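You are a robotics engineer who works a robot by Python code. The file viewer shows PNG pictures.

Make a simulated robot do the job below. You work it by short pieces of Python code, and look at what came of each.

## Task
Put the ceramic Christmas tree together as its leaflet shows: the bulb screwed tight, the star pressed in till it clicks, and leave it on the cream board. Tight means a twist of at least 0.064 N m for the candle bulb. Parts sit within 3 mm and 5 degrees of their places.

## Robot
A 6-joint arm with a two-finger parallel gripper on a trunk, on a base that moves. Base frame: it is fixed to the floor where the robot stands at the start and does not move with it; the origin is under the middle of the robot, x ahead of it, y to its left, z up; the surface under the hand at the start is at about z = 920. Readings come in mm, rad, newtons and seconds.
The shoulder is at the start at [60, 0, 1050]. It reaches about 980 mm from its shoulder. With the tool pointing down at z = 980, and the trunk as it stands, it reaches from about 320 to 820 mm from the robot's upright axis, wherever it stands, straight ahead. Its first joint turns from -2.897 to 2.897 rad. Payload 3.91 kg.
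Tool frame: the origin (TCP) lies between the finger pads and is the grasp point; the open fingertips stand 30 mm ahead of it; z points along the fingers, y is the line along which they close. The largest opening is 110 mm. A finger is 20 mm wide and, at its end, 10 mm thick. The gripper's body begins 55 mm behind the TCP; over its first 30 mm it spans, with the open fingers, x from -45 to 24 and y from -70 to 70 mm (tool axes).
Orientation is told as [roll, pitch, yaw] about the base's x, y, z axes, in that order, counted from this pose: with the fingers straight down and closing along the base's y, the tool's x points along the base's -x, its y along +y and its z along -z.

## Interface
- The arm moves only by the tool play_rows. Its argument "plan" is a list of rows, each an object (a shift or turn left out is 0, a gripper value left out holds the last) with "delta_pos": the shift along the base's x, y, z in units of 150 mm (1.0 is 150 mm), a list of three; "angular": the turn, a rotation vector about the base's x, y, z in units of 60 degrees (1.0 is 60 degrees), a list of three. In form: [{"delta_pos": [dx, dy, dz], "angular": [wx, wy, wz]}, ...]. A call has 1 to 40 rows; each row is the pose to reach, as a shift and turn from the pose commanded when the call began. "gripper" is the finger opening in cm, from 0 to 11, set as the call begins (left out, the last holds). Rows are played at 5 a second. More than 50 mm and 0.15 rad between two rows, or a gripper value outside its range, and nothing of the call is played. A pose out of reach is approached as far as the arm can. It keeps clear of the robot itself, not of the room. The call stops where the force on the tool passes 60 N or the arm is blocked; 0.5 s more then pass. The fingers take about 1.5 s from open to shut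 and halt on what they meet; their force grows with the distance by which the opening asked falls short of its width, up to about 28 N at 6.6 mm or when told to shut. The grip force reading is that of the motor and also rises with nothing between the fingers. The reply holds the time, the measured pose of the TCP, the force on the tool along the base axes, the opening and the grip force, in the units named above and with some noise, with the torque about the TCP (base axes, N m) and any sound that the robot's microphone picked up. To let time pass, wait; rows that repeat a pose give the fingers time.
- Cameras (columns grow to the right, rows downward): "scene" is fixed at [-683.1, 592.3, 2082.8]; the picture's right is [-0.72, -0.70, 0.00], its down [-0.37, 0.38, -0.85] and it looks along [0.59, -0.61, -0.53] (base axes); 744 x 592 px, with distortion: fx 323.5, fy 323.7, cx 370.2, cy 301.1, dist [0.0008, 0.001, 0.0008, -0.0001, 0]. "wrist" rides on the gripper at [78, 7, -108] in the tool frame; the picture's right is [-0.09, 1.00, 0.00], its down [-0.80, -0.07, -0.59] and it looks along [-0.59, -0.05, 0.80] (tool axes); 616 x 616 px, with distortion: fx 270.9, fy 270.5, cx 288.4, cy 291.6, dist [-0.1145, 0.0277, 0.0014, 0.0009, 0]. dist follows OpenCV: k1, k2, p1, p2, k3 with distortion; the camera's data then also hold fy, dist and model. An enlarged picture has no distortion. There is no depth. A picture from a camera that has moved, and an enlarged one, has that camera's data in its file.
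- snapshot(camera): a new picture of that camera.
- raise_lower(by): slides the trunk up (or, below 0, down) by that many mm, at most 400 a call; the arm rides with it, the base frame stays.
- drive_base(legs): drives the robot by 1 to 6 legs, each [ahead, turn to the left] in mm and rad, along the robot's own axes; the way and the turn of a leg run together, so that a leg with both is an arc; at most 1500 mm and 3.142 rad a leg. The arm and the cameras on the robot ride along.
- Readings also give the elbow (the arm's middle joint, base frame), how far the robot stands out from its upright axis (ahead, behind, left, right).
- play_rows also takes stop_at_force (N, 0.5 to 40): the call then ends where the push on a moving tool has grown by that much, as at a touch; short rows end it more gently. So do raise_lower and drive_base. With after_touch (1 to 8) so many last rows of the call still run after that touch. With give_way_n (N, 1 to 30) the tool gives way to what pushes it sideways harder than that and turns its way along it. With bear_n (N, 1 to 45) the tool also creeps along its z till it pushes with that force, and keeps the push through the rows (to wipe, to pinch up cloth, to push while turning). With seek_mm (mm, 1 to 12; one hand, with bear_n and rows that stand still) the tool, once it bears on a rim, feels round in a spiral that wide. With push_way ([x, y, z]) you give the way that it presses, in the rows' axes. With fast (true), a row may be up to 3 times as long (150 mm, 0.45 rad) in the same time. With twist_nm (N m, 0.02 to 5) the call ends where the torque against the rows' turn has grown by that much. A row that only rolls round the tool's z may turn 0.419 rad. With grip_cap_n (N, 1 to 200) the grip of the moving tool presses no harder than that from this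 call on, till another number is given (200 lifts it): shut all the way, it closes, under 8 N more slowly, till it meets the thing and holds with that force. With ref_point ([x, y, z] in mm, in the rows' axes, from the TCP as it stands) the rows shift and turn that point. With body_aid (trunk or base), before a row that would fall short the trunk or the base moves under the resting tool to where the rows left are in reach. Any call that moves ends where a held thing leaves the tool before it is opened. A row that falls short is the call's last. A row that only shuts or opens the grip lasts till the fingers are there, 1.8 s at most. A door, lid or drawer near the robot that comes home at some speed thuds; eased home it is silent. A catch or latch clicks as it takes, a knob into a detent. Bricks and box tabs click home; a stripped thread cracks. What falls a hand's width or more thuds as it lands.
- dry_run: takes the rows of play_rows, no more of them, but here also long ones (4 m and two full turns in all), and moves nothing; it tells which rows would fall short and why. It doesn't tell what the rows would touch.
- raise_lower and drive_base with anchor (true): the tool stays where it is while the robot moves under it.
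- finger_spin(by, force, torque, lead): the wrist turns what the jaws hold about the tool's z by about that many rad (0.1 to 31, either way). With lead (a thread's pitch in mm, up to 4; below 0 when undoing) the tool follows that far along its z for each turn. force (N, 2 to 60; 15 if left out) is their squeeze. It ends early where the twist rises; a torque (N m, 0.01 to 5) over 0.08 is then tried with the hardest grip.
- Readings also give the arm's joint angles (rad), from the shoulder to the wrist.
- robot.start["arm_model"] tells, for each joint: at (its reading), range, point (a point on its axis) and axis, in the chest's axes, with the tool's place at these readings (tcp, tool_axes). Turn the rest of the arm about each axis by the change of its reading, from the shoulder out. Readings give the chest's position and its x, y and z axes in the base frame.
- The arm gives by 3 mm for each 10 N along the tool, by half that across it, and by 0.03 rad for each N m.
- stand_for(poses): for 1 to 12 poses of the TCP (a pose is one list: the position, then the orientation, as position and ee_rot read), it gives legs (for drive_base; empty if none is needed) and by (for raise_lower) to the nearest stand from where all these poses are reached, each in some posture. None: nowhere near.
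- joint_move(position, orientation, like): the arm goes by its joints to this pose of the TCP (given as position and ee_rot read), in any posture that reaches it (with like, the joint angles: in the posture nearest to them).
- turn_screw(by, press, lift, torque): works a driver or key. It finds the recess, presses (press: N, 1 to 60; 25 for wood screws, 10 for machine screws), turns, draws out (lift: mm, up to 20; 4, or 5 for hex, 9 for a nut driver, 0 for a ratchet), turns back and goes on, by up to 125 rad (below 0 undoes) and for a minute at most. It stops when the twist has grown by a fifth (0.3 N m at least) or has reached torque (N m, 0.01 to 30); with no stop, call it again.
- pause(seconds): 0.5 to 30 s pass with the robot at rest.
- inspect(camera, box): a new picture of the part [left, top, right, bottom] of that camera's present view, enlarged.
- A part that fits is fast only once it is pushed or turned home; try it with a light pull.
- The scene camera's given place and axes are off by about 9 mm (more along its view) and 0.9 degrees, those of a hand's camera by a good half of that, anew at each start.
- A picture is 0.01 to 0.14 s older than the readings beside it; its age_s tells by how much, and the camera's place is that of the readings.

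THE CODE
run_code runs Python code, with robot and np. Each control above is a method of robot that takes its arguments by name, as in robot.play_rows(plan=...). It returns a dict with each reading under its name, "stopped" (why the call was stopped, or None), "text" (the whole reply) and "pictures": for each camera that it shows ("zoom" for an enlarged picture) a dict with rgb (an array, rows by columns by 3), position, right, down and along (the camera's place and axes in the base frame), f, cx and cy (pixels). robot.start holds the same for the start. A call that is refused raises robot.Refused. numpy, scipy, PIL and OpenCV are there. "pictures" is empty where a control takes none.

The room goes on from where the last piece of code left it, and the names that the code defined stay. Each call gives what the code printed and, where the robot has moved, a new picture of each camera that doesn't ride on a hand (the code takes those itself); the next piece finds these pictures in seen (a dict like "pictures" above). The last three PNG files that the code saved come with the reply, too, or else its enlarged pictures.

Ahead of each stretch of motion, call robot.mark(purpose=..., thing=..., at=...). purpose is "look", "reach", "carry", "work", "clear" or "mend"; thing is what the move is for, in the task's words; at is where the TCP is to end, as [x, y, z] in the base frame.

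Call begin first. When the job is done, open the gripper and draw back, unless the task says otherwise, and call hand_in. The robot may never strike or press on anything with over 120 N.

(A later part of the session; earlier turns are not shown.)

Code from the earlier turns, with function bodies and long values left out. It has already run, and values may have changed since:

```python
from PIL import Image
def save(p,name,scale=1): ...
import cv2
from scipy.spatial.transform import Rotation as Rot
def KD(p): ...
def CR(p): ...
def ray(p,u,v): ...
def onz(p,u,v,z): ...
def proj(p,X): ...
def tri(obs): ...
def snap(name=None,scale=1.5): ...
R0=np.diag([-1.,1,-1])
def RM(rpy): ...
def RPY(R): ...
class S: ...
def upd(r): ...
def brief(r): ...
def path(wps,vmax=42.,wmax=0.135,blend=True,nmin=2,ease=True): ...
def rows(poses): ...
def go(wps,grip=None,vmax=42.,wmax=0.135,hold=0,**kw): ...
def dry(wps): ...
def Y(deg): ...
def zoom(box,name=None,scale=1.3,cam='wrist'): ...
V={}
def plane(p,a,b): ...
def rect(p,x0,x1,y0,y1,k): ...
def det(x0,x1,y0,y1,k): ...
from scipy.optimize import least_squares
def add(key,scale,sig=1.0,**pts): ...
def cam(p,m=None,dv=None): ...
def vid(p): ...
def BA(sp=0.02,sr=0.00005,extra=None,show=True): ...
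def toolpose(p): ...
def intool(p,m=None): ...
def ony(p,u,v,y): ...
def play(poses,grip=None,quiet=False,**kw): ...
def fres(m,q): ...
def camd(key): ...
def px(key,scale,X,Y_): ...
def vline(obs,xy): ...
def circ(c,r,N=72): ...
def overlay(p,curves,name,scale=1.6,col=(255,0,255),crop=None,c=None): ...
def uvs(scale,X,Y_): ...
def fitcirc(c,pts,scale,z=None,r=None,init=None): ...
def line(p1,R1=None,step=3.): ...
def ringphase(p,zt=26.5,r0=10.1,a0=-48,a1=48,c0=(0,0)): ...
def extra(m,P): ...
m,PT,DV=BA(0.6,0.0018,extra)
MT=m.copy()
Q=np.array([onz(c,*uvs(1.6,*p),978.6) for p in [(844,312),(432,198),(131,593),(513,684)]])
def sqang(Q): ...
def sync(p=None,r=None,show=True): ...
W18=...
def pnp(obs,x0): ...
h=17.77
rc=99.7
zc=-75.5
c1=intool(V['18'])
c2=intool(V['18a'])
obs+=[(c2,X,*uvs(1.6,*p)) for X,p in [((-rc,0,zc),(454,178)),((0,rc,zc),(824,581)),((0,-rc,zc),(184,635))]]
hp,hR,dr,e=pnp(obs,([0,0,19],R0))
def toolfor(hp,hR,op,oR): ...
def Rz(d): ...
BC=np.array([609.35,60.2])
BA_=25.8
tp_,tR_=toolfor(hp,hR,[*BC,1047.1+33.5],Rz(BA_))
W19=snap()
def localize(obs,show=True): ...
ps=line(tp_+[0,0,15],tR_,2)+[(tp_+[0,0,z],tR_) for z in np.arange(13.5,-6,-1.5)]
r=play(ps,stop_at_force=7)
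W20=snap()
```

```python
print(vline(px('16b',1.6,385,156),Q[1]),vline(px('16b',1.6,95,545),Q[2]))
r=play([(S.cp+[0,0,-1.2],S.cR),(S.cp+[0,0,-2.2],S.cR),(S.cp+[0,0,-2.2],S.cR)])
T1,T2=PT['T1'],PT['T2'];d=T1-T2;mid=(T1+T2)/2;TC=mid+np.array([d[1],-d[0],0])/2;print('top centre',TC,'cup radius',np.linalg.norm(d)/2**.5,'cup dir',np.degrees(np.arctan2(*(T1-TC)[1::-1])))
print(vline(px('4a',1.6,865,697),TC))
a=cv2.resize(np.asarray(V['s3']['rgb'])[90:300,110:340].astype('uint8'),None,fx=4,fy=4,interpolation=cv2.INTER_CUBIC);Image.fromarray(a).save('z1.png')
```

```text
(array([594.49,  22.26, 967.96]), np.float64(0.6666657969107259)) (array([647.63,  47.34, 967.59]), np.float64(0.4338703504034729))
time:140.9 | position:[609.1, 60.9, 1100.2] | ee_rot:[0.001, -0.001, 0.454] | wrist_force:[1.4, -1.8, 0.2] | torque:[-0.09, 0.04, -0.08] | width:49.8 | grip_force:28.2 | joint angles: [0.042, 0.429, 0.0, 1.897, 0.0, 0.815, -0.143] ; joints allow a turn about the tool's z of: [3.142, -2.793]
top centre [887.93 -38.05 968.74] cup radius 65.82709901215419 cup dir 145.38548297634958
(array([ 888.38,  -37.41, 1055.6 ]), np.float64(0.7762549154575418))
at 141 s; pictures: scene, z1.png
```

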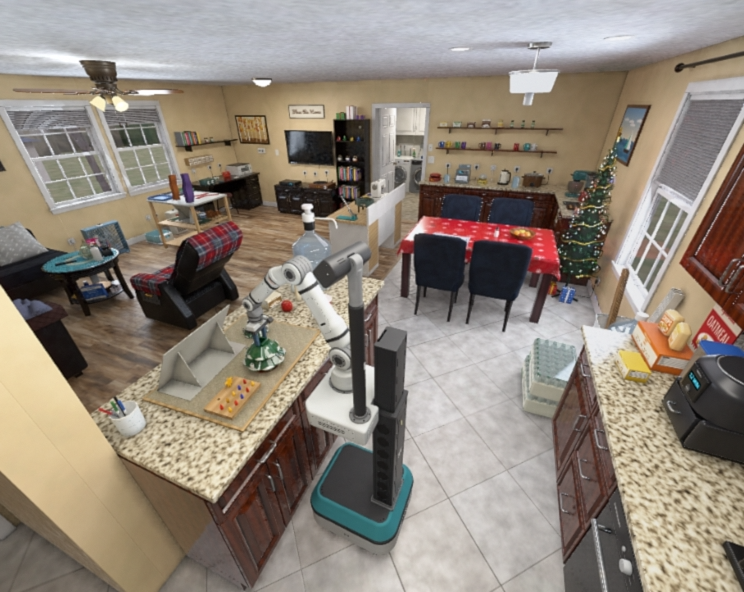

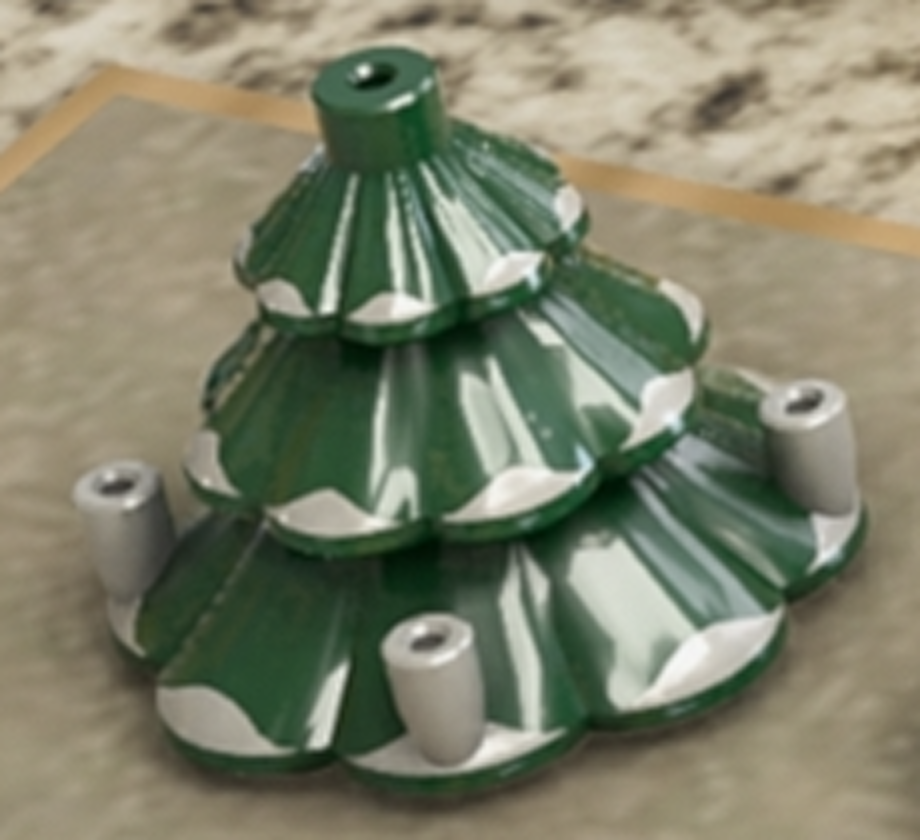

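```python
robot.mark(purpose='clear',thing='lower tier',at=[609,61,1135])
r=play([(S.cp,S.cR)],grip=62)
W21=snap();V['21']=zoom([195,170,375,350],'z1.png',1.6);V['21a']=zoom([110,30,460,340],'z2.png',1.6);V['21b']=zoom([380,60,616,330],'z3.png',1.6);R21=dict(S.last)
wp=[(S.cp+[0,0,45],S.cR),([850,-28,1135],Y(12)),([888,-38,1108],Y(10.4))]
dry(wp+[([888,-38,1070],Y(10.4))])
```

```text
time:142.1 | position:[609.3, 61.0, 1100.0] | ee_rot:[0.001, -0.001, 0.454] | wrist_force:[-0.2, 0.4, -1.1] | torque:[-0.02, 0.04, -0.03] | width:61.7 | grip_force:0.0 | mean force: [0.2, -0.23, -1.11] ; joint angles: [0.044, 0.429, 0.0, 1.897, 0.002, 0.815, -0.145] ; joints allow a turn about the tool's z of: [3.142, -2.793]
every row is in reach
at 142 s; pictures: scene, z1.png, z2.png, z3.png
```

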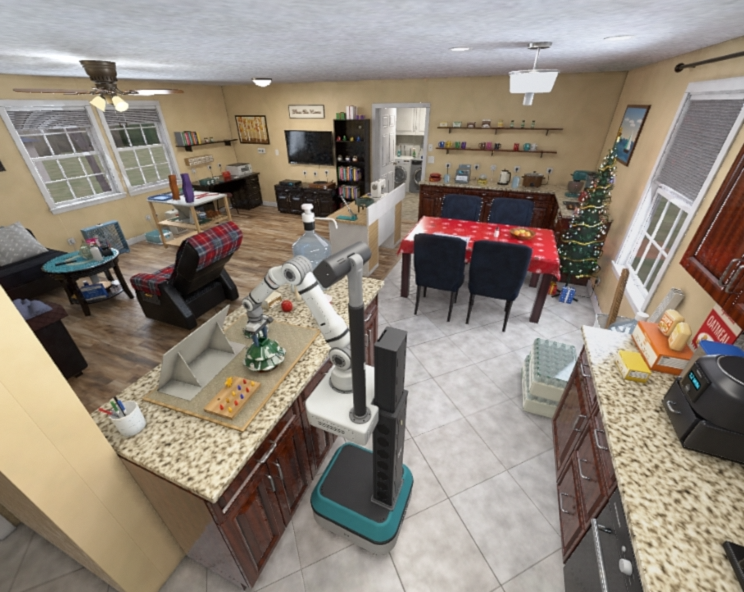

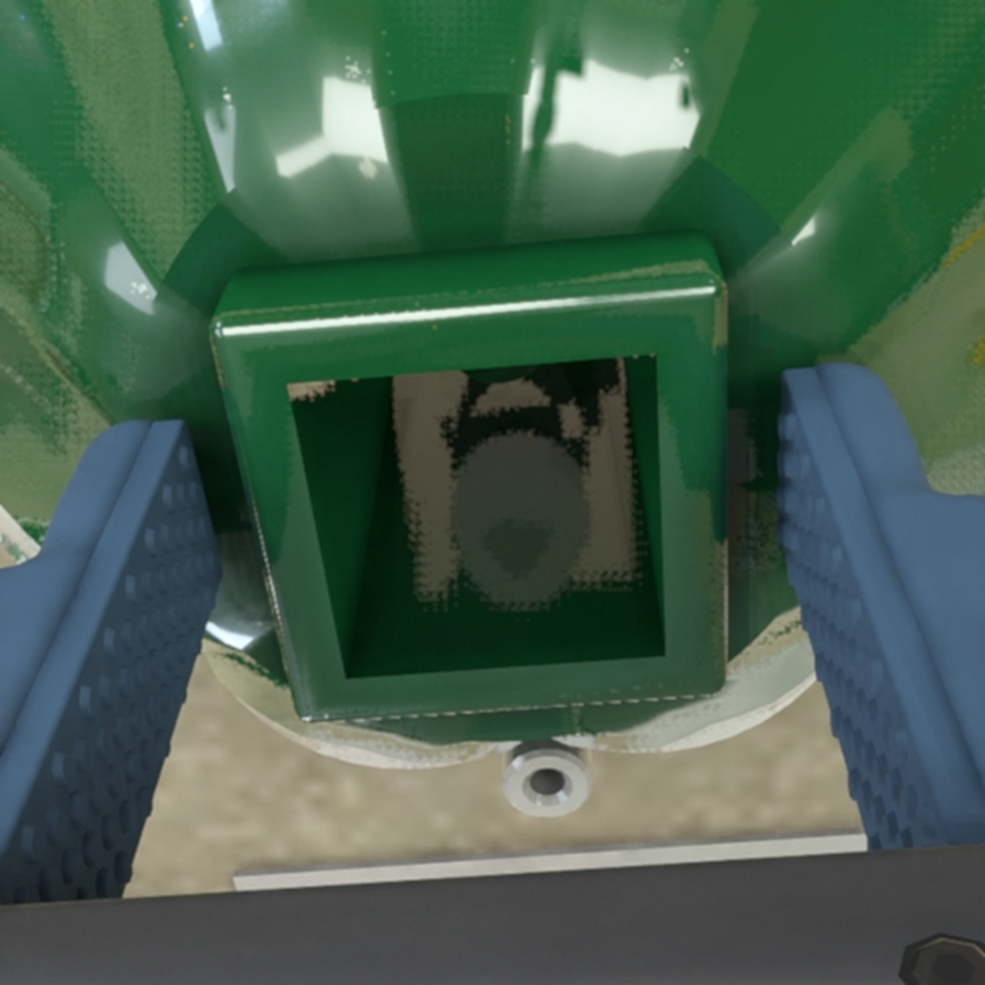

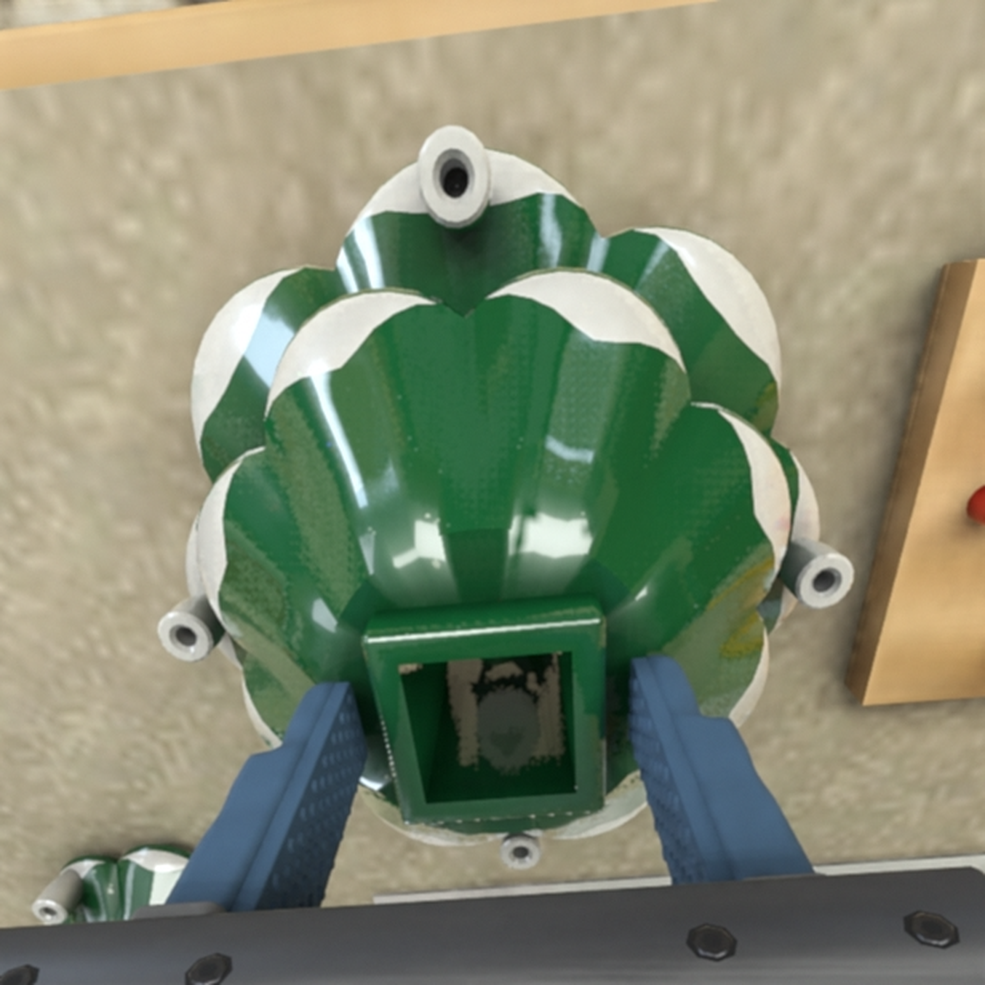

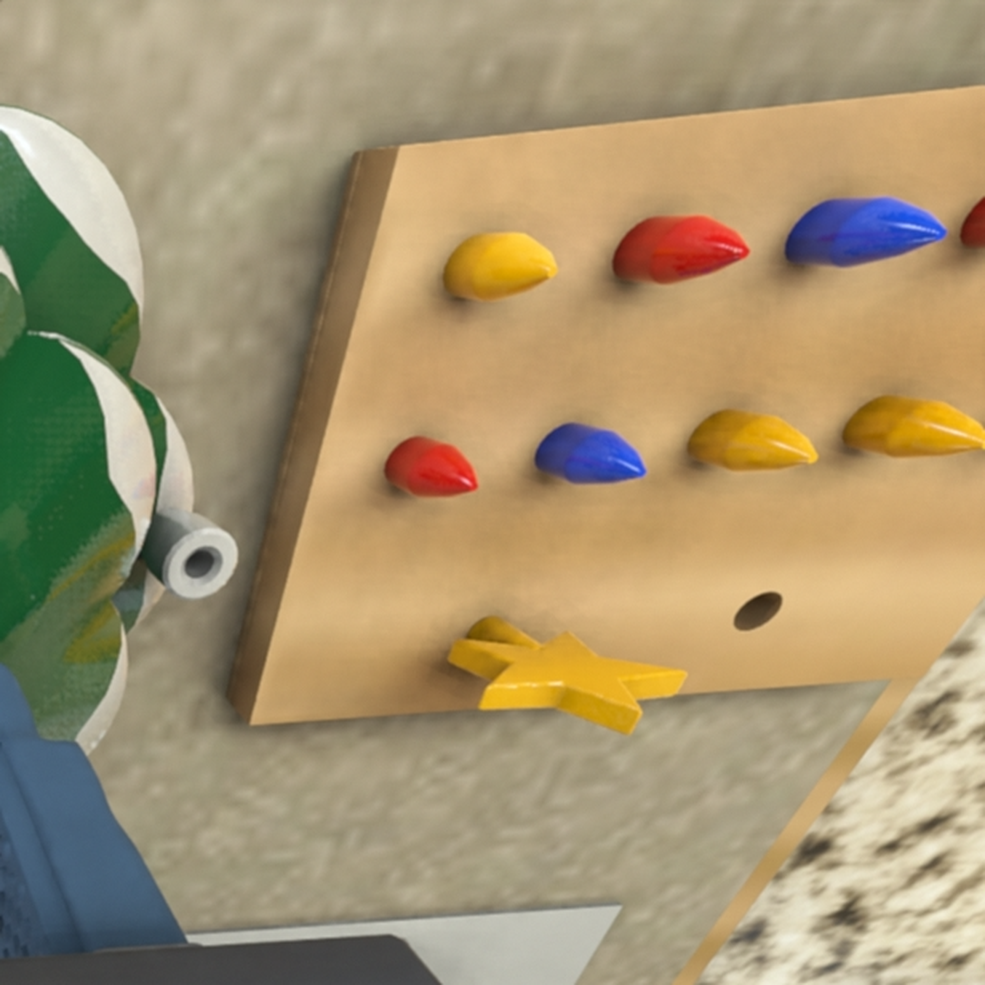

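```python
localize([('21b',k_,X,Y_,1.6) for k_,(X,Y_) in dict(B1=(400,146),B2=(251,725),ST2=(622,905),Y1=(553,270),R2=(745,252),Bl2=(942,233),R1=(474,486),Bl1=(642,470),Y2=(813,458)).items()]+[('21a','ST',373,897,1.6),('21a','T2',49,909,1.6)])
c1=camd('21');c2=camd('21a')
obs=[(c1,X,*uvs(1.6,*p)) for X,p in [((-h,-h,0),(288,384)),((-h,h,0),(657,353)),((h,h,0),(665,655)),((h,-h,0),(344,679)),((rc,0,zc),(546,783))]]
obs+=[(c2,X,*uvs(1.6,*p)) for X,p in [((-rc,0,zc),(455,177)),((0,rc,zc),(825,580)),((0,-rc,zc),(184,634))]]
LP,LR,dr,e=pnp(obs,([609,60,1081],Rz(25.8)));print(LP,dr*1000,e)
robot.mark(purpose='reach',thing='top tier',at=[888,-38,1070])
r=go([(S.cp+[0,0,48],S.cR),([845,-28,1135],Y(12)),([888,-38,1106],Y(10.4))],grip=42,hold=1)
W22=snap('w.png');print(toolpose(W22)[0],RPY(toolpose(W22)[1])*1000)
V['22']=zoom([235,190,335,290],'z1.png',1.6);V['22a']=zoom([170,90,400,320],'z2.png',1.6)
```

```text
localized [ 609.5    60.1  1100.42] [  0.51  -0.82 454.49] res 1.59
[ 609.45   60.24 1081.96] [-1.03 -3.33  1.32] 1.2937775541142855
time:144.7 | position:[886.7, -38.0, 1102.7] | ee_rot:[-0.001, 0.004, 0.182] | wrist_force:[0.0, -0.6, -0.6] | torque:[0.01, -0.01, -0.01] | width:41.7 | grip_force:0.0 | joint angles: [0.281, 1.15, 0.0, 0.534, 0.0, 1.463, -0.11] ; joints allow a turn about the tool's z of: [2.967, -2.793]
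[ 885.28  -37.26 1103.12] [  0.66   5.26 180.62]
at 145 s; pictures: scene, w.png, z1.png, z2.png
```

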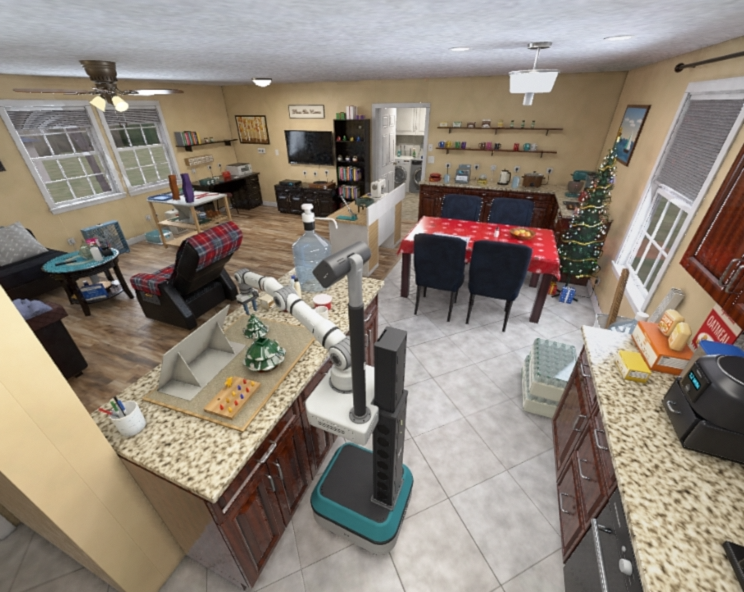

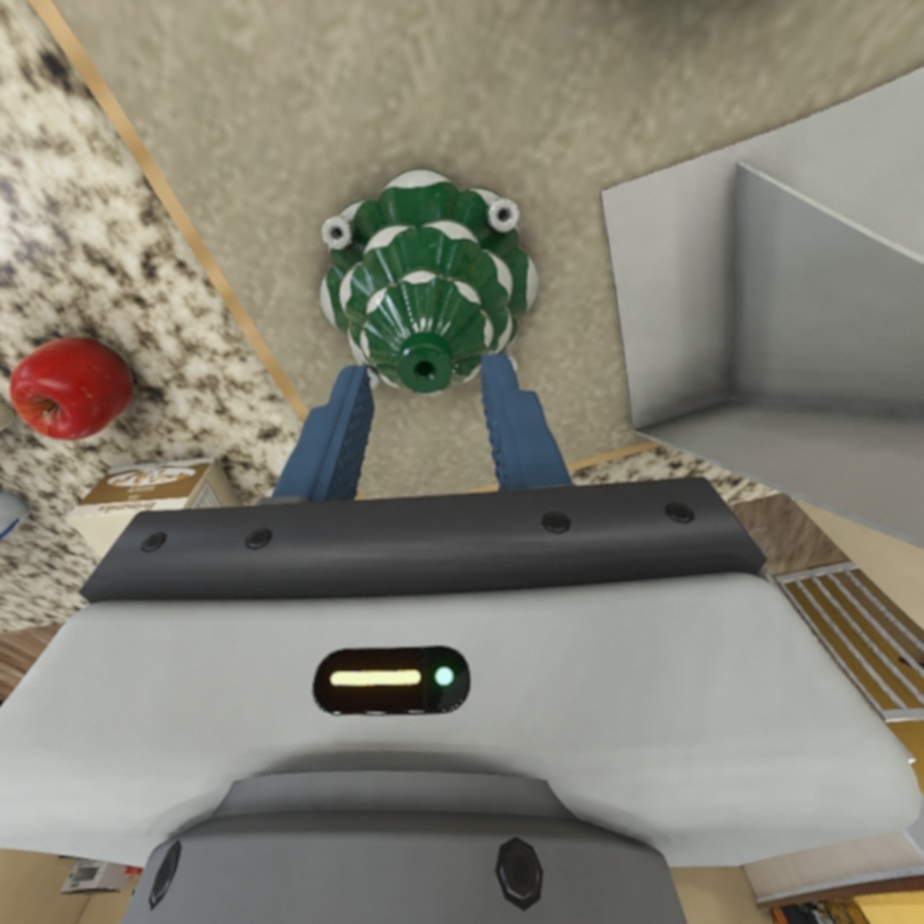

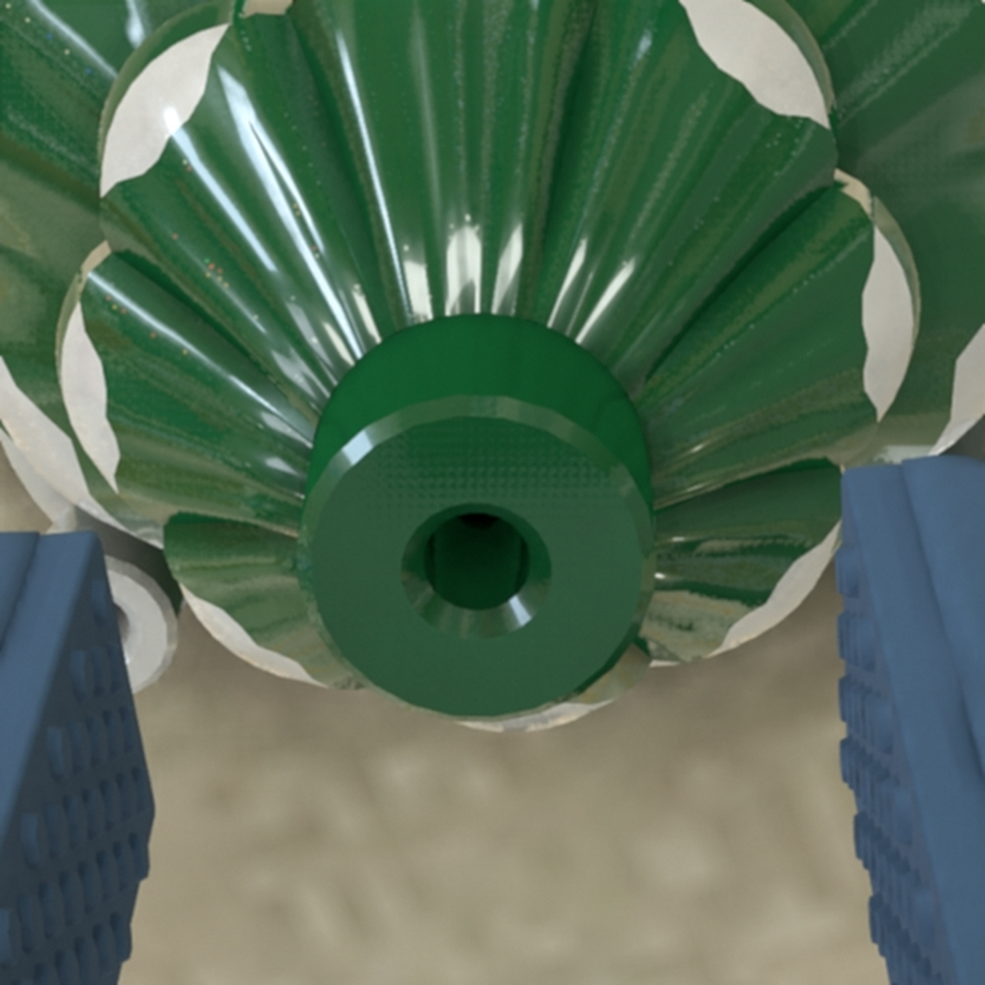

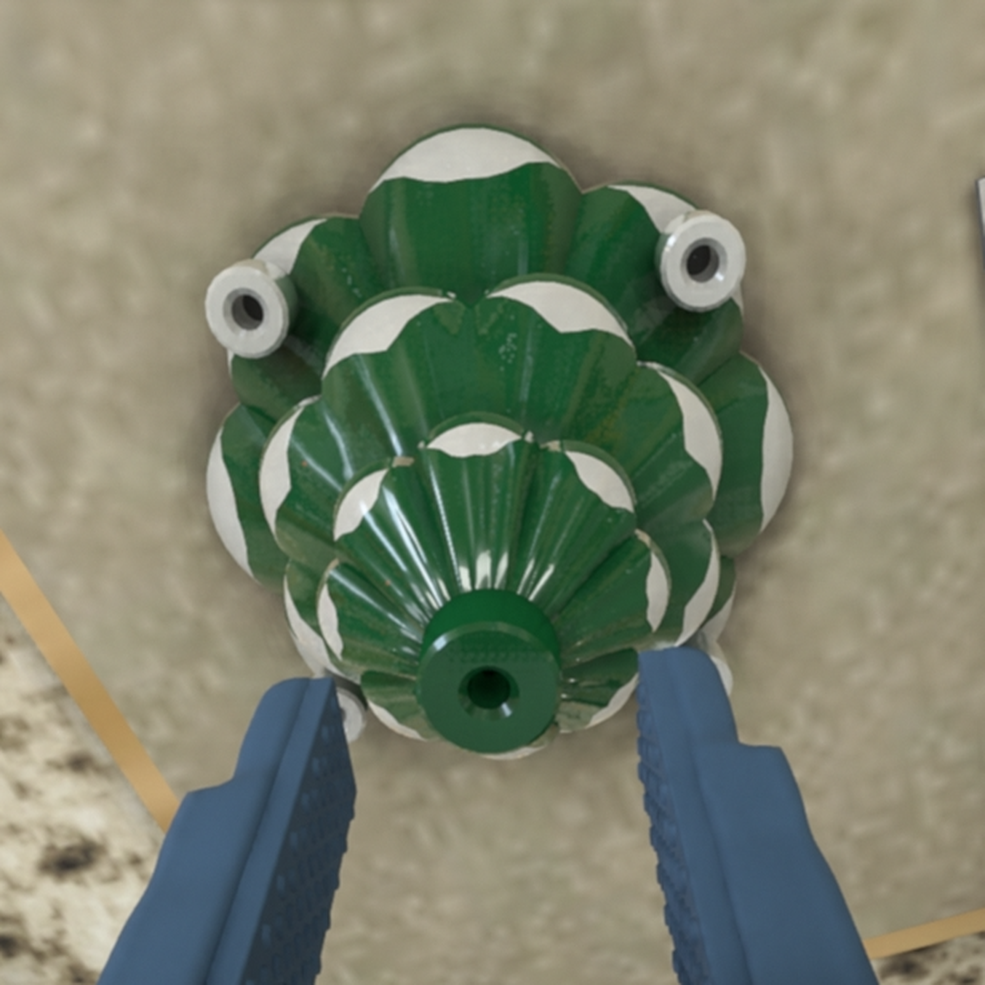

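```python
localize([('22a','T1',703,260,1.6),('22a','T2',247,310,1.6)])
c=camd('22')
K,e=vline((c,*uvs(1.6,476,572)),TC);print(K,e)
print(tri([(c,*uvs(1.6,476,572)),px('4a',1.6,865,697)]))
print(fitcirc(c,[(298,570),(310,490),(350,440),(410,405),(480,395),(550,408),(610,450),(648,515),(655,570)],1.6,z=K[2]-1,init=[888,-38,12]))
print(fitcirc(c,[(401,570),(425,521),(476,503),(528,520),(552,570),(528,620),(476,639),(424,620)],1.6,z=K[2],init=[888,-38,5]))
for z in (1036,1038,1040,1042):print(z,fitcirc(c,[(320,420),(350,368),(410,326),(481,312),(550,326),(610,372),(640,420)],1.6,z=z,init=[888,-38,12]))
print('cups',[onz(camd('22a'),*uvs(1.6,*p),968.74) for p in [(703,260),(247,310)]])
```

```text
localized [ 885.51  -37.28 1103.01] [  0.11   4.79 180.89] res 1.18
[ 887.93  -37.84 1058.33] 0.20264507530193607
(array([ 889.47,  -37.9 , 1054.69]), array([0.28, 0.28]))
(array([887.81, -37.87,  11.76]), np.float64(0.08784910667863066))
(array([887.91, -37.81,   4.92]), np.float64(0.07544884724176182))
1036 (array([891.21, -37.69,  12.25]), np.float64(0.07885358060224057))
1038 (array([890.29, -37.72,  12.12]), np.float64(0.07796058264408323))
1040 (array([889.38, -37.76,  11.98]), np.float64(0.07706758388770751))
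1042 (array([888.47, -37.8 ,  11.84]), np.float64(0.07617458485418815))
cups [array([833.55,  -0.99, 968.74]), array([850.89, -92.13, 968.74])]
at 145 s; pictures: none, as the robot has not moved
```

```python
r=go([([887.9,-37.9,1075],Y(10.4))],grip=36,vmax=20,hold=1)
W23=snap();V['23']=zoom([235,215,335,315],'z1.png',1.6)
ct=intool(V['23']);print(toolpose(W23)[0])
```

```text
time:145.9 | position:[889.7, -39.3, 1074.7] | ee_rot:[0.004, -0.001, 0.181] | wrist_force:[0.8, -0.2, 0.0] | torque:[0.0, 0.0, 0.02] | width:35.9 | grip_force:0.1 | joint angles: [0.286, 1.175, 0.0, 0.559, 0.005, 1.407, -0.113] ; joints allow a turn about the tool's z of: [2.967, -2.793]
[ 889.91  -38.5  1076.62]
at 146 s; pictures: scene, z1.png
```

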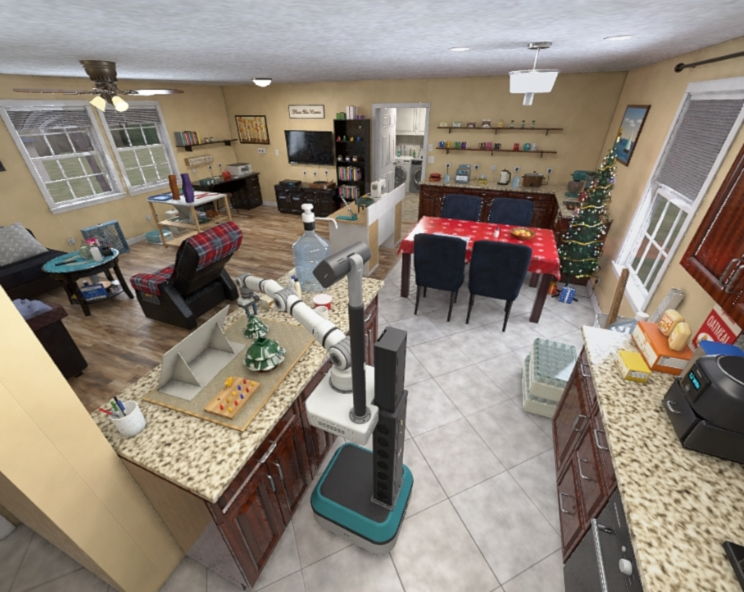

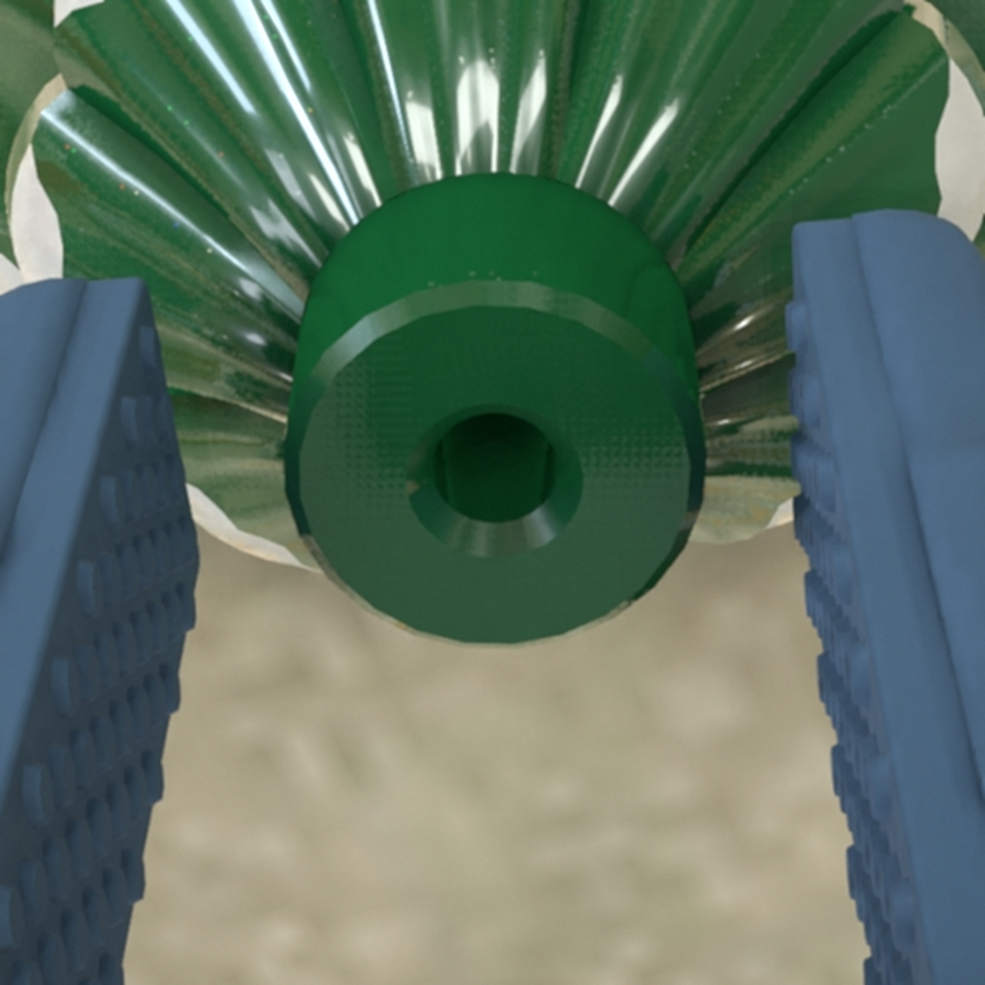

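```python
r=play([(S.cp+[-1.5,0.9,0],S.cR)]*3,grip=0)
if r['grip_force']<20: r=play([(S.cp,S.cR)]*2)
if 20<r['width']<26:
    robot.mark(purpose='carry',thing='top tier',at=[609.4,60.2,1211])
    sync(show=True)
    wp=[(S.cp+[0,0,28],S.cR),([800,-15,1235],Y(17)),([640,50,1246],Y(25)),([609.4,60.2,1238],Y(25.8))]
    r=go(wp,vmax=30,hold=1)
    W24=snap('w.png');print(toolpose(W24)[0],RPY(toolpose(W24)[1])*1000)
    V['24']=zoom([235,215,335,315]);V['24a']=zoom([160,70,410,320],'z2.png',1.6)
    V['s24']=zoom([225,295,305,380],'z3.png',1.2,'scene')
```

```text
time:147.0 | position:[888.6, -38.7, 1075.8] | ee_rot:[0.004, 0.001, 0.181] | wrist_force:[-0.3, 0.5, 0.0] | torque:[-0.06, 0.05, 0.02] | width:23.9 | grip_force:27.8 | mean force: [-0.37, 0.36, -0.14] ; joint angles: [0.284, 1.164, 0.0, 0.581, 0.005, 1.398, -0.112] ; joints allow a turn about the tool's z of: [2.967, -2.793]
tool [ 888.68  -38.37 1076.19] [  4.54   1.89 180.81]
time:150.7 | position:[608.8, 60.7, 1238.5] | ee_rot:[0.002, -0.005, 0.45] | wrist_force:[0.4, -0.5, -2.6] | torque:[0.01, 0.02, -0.04] | width:23.8 | grip_force:28.1 | joint angles: [0.044, 0.264, 0.0, 1.724, 0.002, 1.147, -0.138] ; joints allow a turn about the tool's z of: [3.142, -2.793]
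[ 608.9    60.4  1239.73] [  1.25  -5.2  450.16]
at 151 s; pictures: scene, w.png, z2.png, z3.png
```

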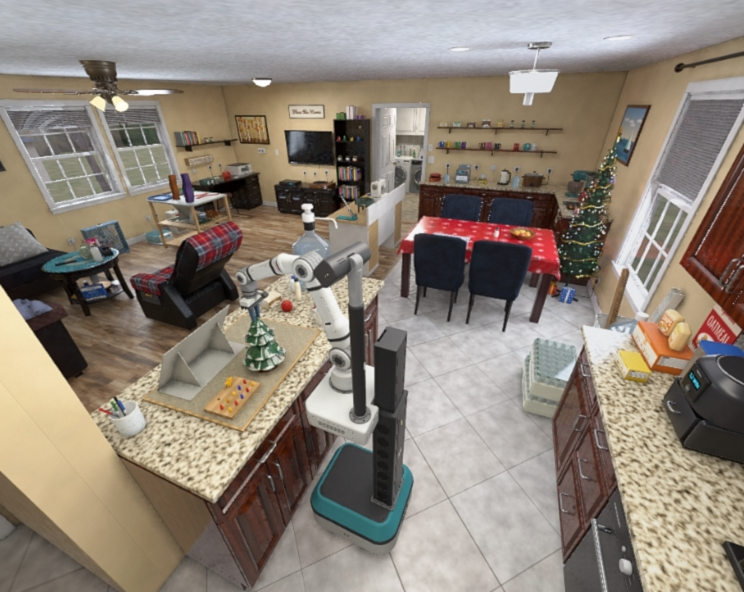

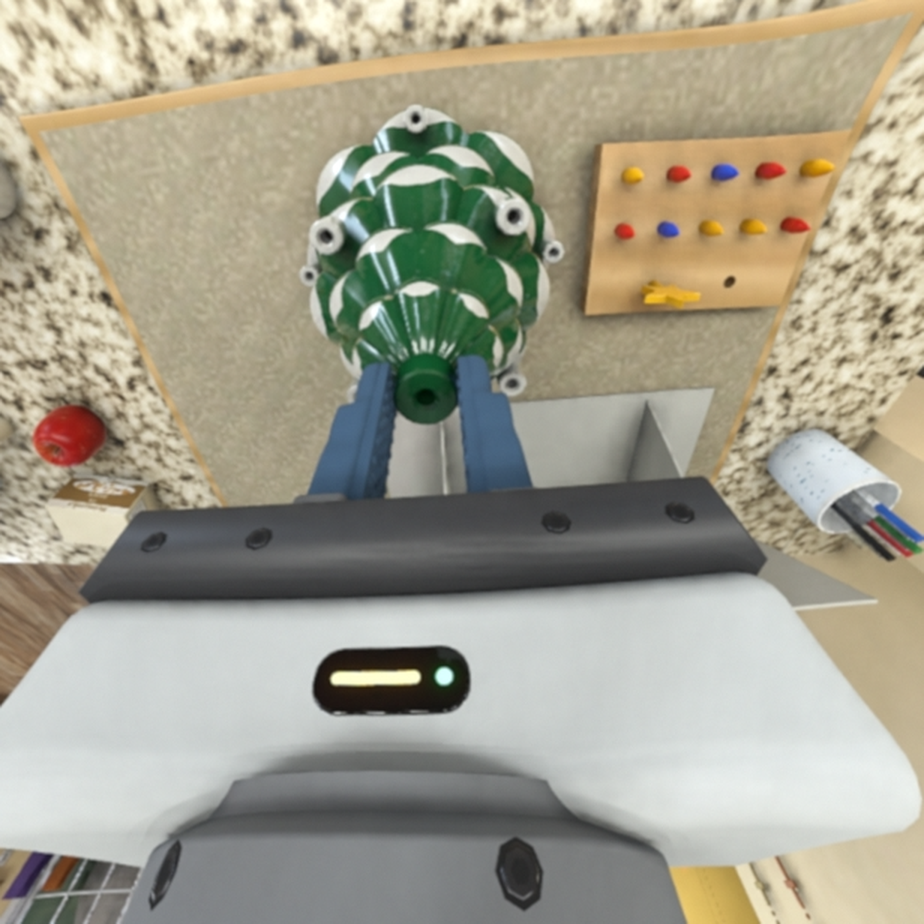

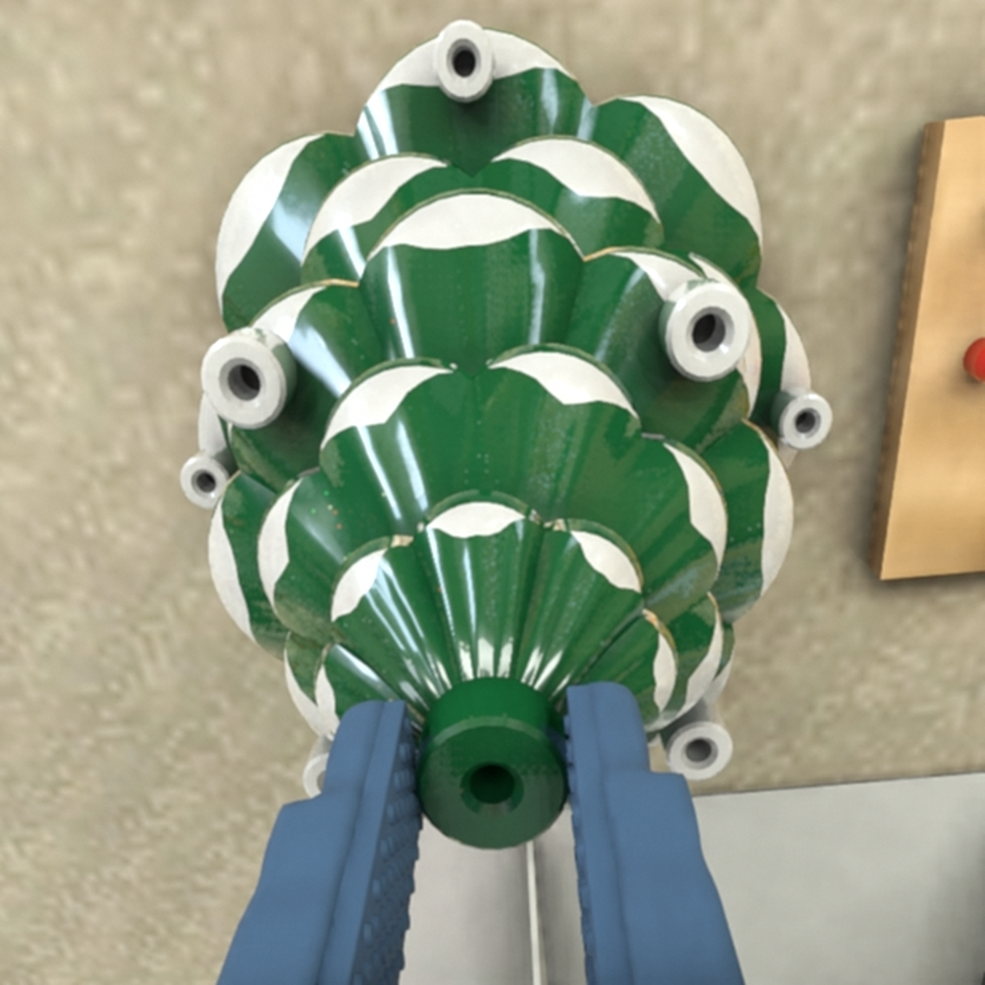

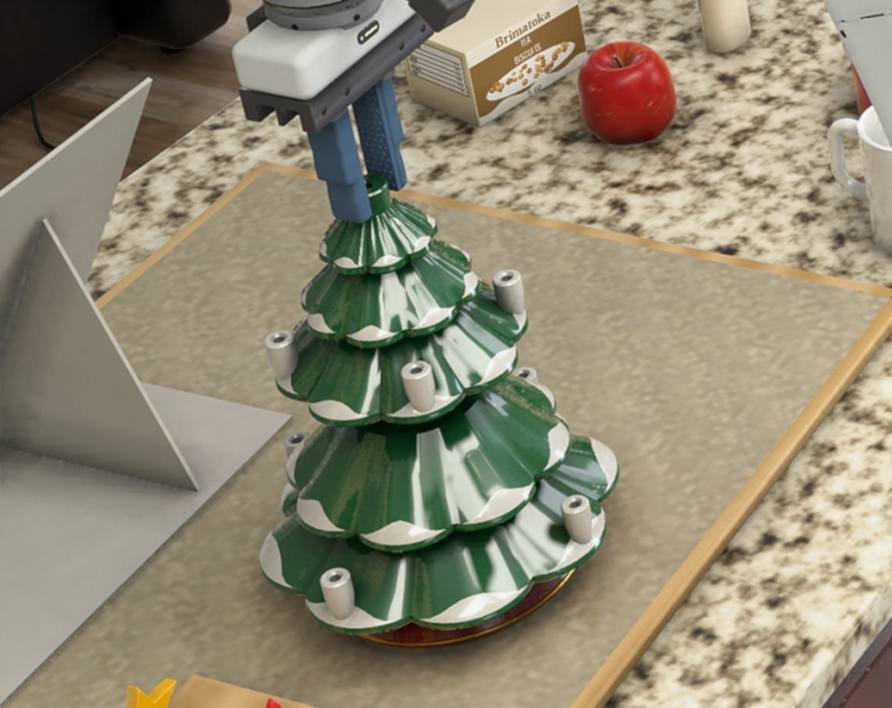

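```python
V['24b']=zoom([380,60,580,290],'z1.png',1.6);save(V['24'],'z2.png',1.6)
LR=Rz(25.87);LP=np.array([609.45,60.24,1081.9])
for nm,X in dict(Lfar=(rc,0,zc),Lnear=(-rc,0,zc),Lleft=(0,rc,zc),Lright=(0,-rc,zc)).items(): PT[nm]=LP+LR@X;print(nm,PT[nm])
localize([('24a','Lnear',464,61,1.6),('24a','Lleft',805,419,1.6),('24a','Lright',203,481,1.6),('24a','B2',881,579,1.6),('24a','B1',945,119,1.6)])
ru=65.85/2**.5;zu=968.74-1058.3
c2=intool(V['24a'])
obs=[(c2,X,*uvs(1.6,*p)) for X,p in [((-ru,ru,zu),(708,329)),((-ru,-ru,zu),(243,379)),((ru,ru,zu),(699,750)),((0,0,0),(492,787))]]
hp,hR,dr,e=pnp(obs,([0,0,17],R0));print(hp,dr*1000,e)
print('bottom centre now',S.cp+S.cR@(hp+hR@[0,0,-124.6]),'yaw',np.degrees(Rot.from_matrix(S.cR@hR).as_euler('xyz')))
```

```text
Lfar [ 699.16  103.74 1006.4 ]
Lnear [ 519.74   16.74 1006.4 ]
Lleft [ 565.95  149.95 1006.4 ]
Lright [ 652.95  -29.47 1006.4 ]
localized [ 608.82   60.42 1238.89] [  1.45  -5.02 449.56] res 1.86
[ 0.01  0.16 17.6 ] [ 5.36 -3.6  -4.87] 0.4589041447925979
bottom centre now [ 609.99   60.65 1096.7 ] yaw [-0.23 -0.49 26.04]
at 151 s; pictures: z1.png, z2.png
```

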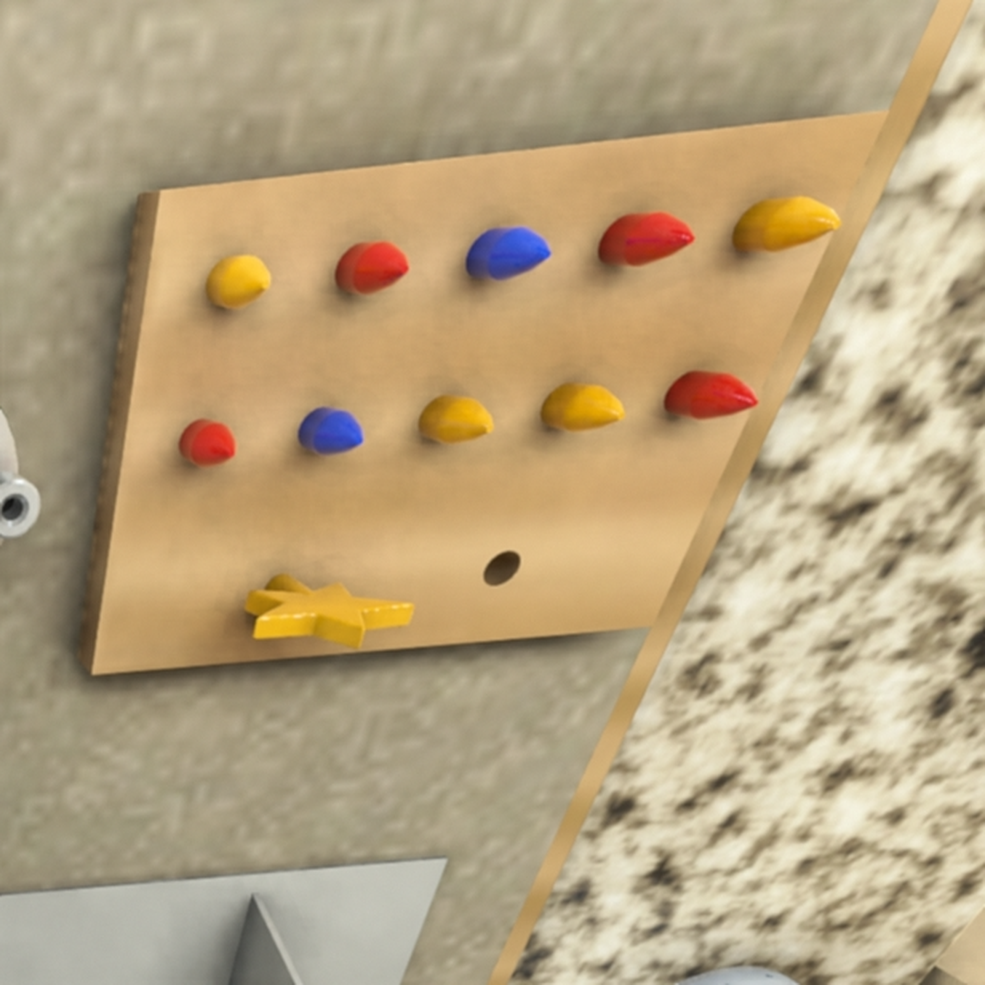

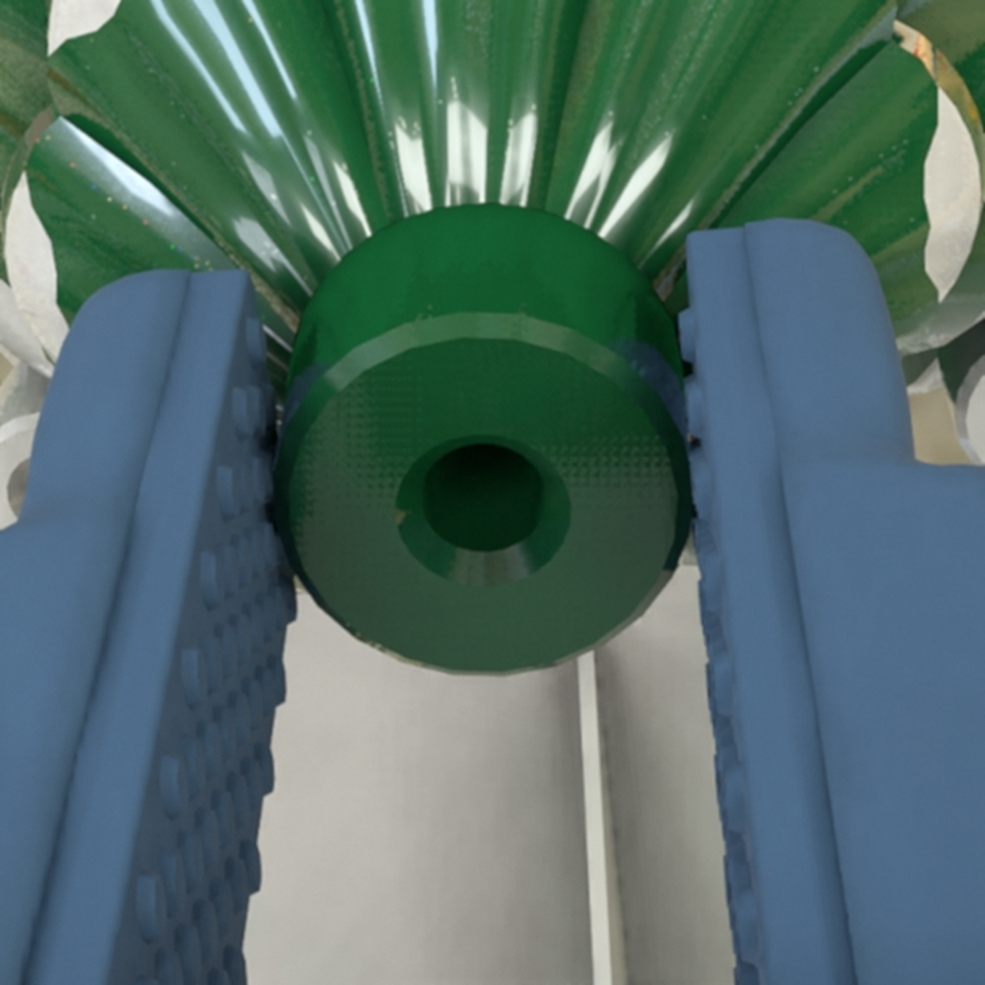

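```python
hR2=Rot.from_rotvec(dr*[0.6,0.6,1]).as_matrix()@R0
# keep the bottom centre as measured
bt=hp+hR@[0,0,-124.6]
tR_=Rz(25.87)@hR2.T;tp_=np.array([609.45,60.24,1070])-tR_@bt;print(tp_,RPY(tR_)*1000)
ps=line(tp_+[0,0,16],tR_,3)+[(tp_+[0,0,z],tR_) for z in np.arange(14.5,-6,-1.5)]
r=play(ps,stop_at_force=6)
W25=snap();print(toolpose(W25)[0],RPY(toolpose(W25)[1])*1000)
V['s25']=zoom([225,295,305,380],'z3.png',1.2,'scene')
```

```text
[ 609.31   60.23 1212.2 ] [  3.21   2.17 446.65]
time:155.0 | position:[609.1, 61.0, 1210.8] | ee_rot:[-0.002, 0.001, 0.448] | wrist_force:[0.3, -0.5, -1.7] | torque:[0.05, 0.04, -0.01] | width:23.8 | grip_force:28.0 | joint angles: [0.042, 0.295, 0.0, 1.763, -0.002, 1.086, -0.134] ; joints allow a turn about the tool's z of: [3.142, -2.793] ; stopped in row 18: the force on the tool changed by as much as was asked; the commanded pose now lies on the row's line, as far along as the tool got
[ 608.88   60.91 1211.47] [ -1.31   2.17 447.5 ]
at 155 s; pictures: scene, z3.png
```

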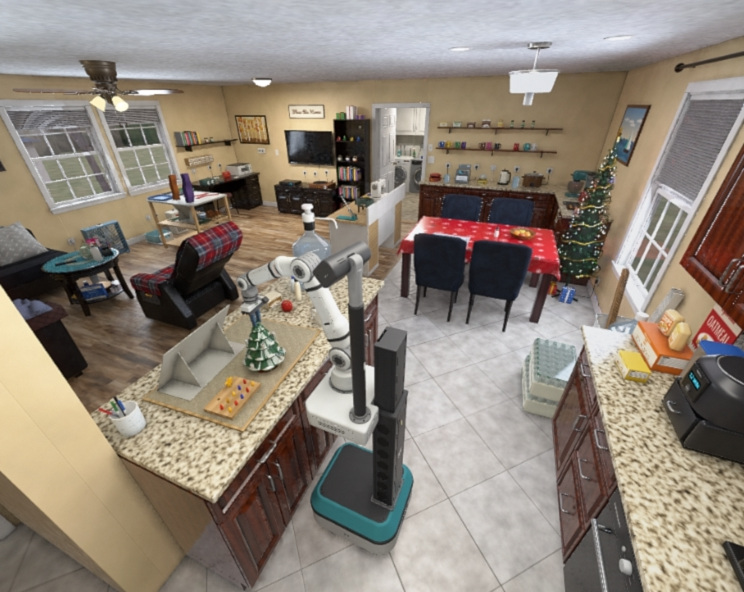

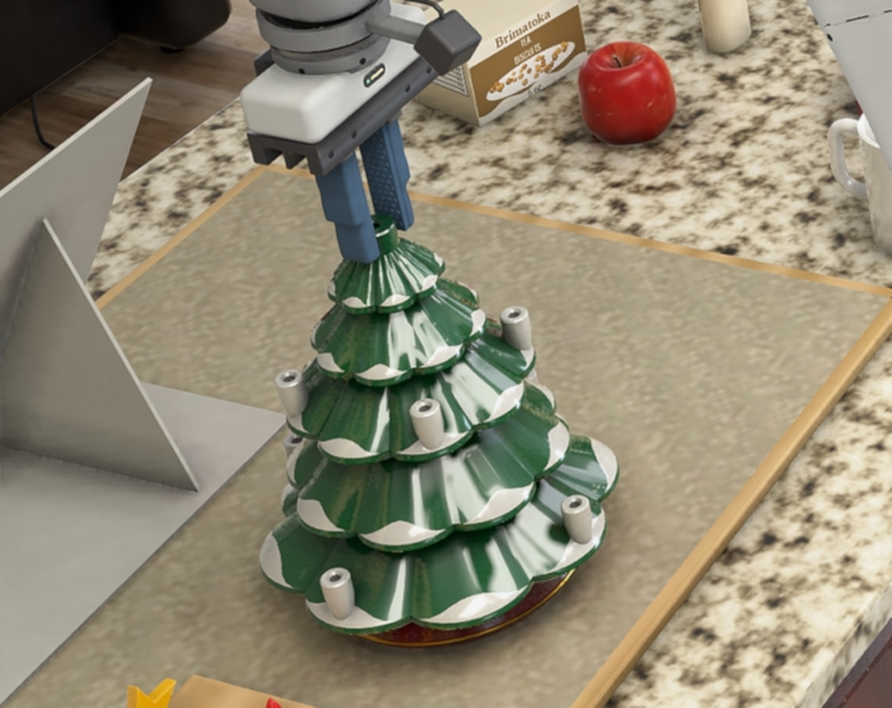

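```python
robot.mark(purpose='clear',thing='top tier',at=[609,61,1250])
r=play([(S.cp+[0,0,-0.8],S.cR)]*2,grip=38)
W26=snap();V['26']=zoom([235,215,335,315]);V['26a']=zoom([160,70,410,320],'z2.png',1.6);V['26b']=zoom([380,60,580,290],'z1.png',1.6)
V['s26']=zoom([225,295,305,380],'z3.png',1.2,'scene')
```

```text
time:156.0 | position:[610.2, 61.3, 1209.6] | ee_rot:[-0.002, 0.001, 0.448] | wrist_force:[0.3, -0.9, 0.9] | torque:[0.0, -0.01, -0.03] | width:37.8 | grip_force:0.0 | joint angles: [0.042, 0.297, 0.0, 1.763, -0.002, 1.084, -0.134] ; joints allow a turn about the tool's z of: [3.142, -2.793]
at 156 s; pictures: scene, z2.png, z1.png, z3.png
```

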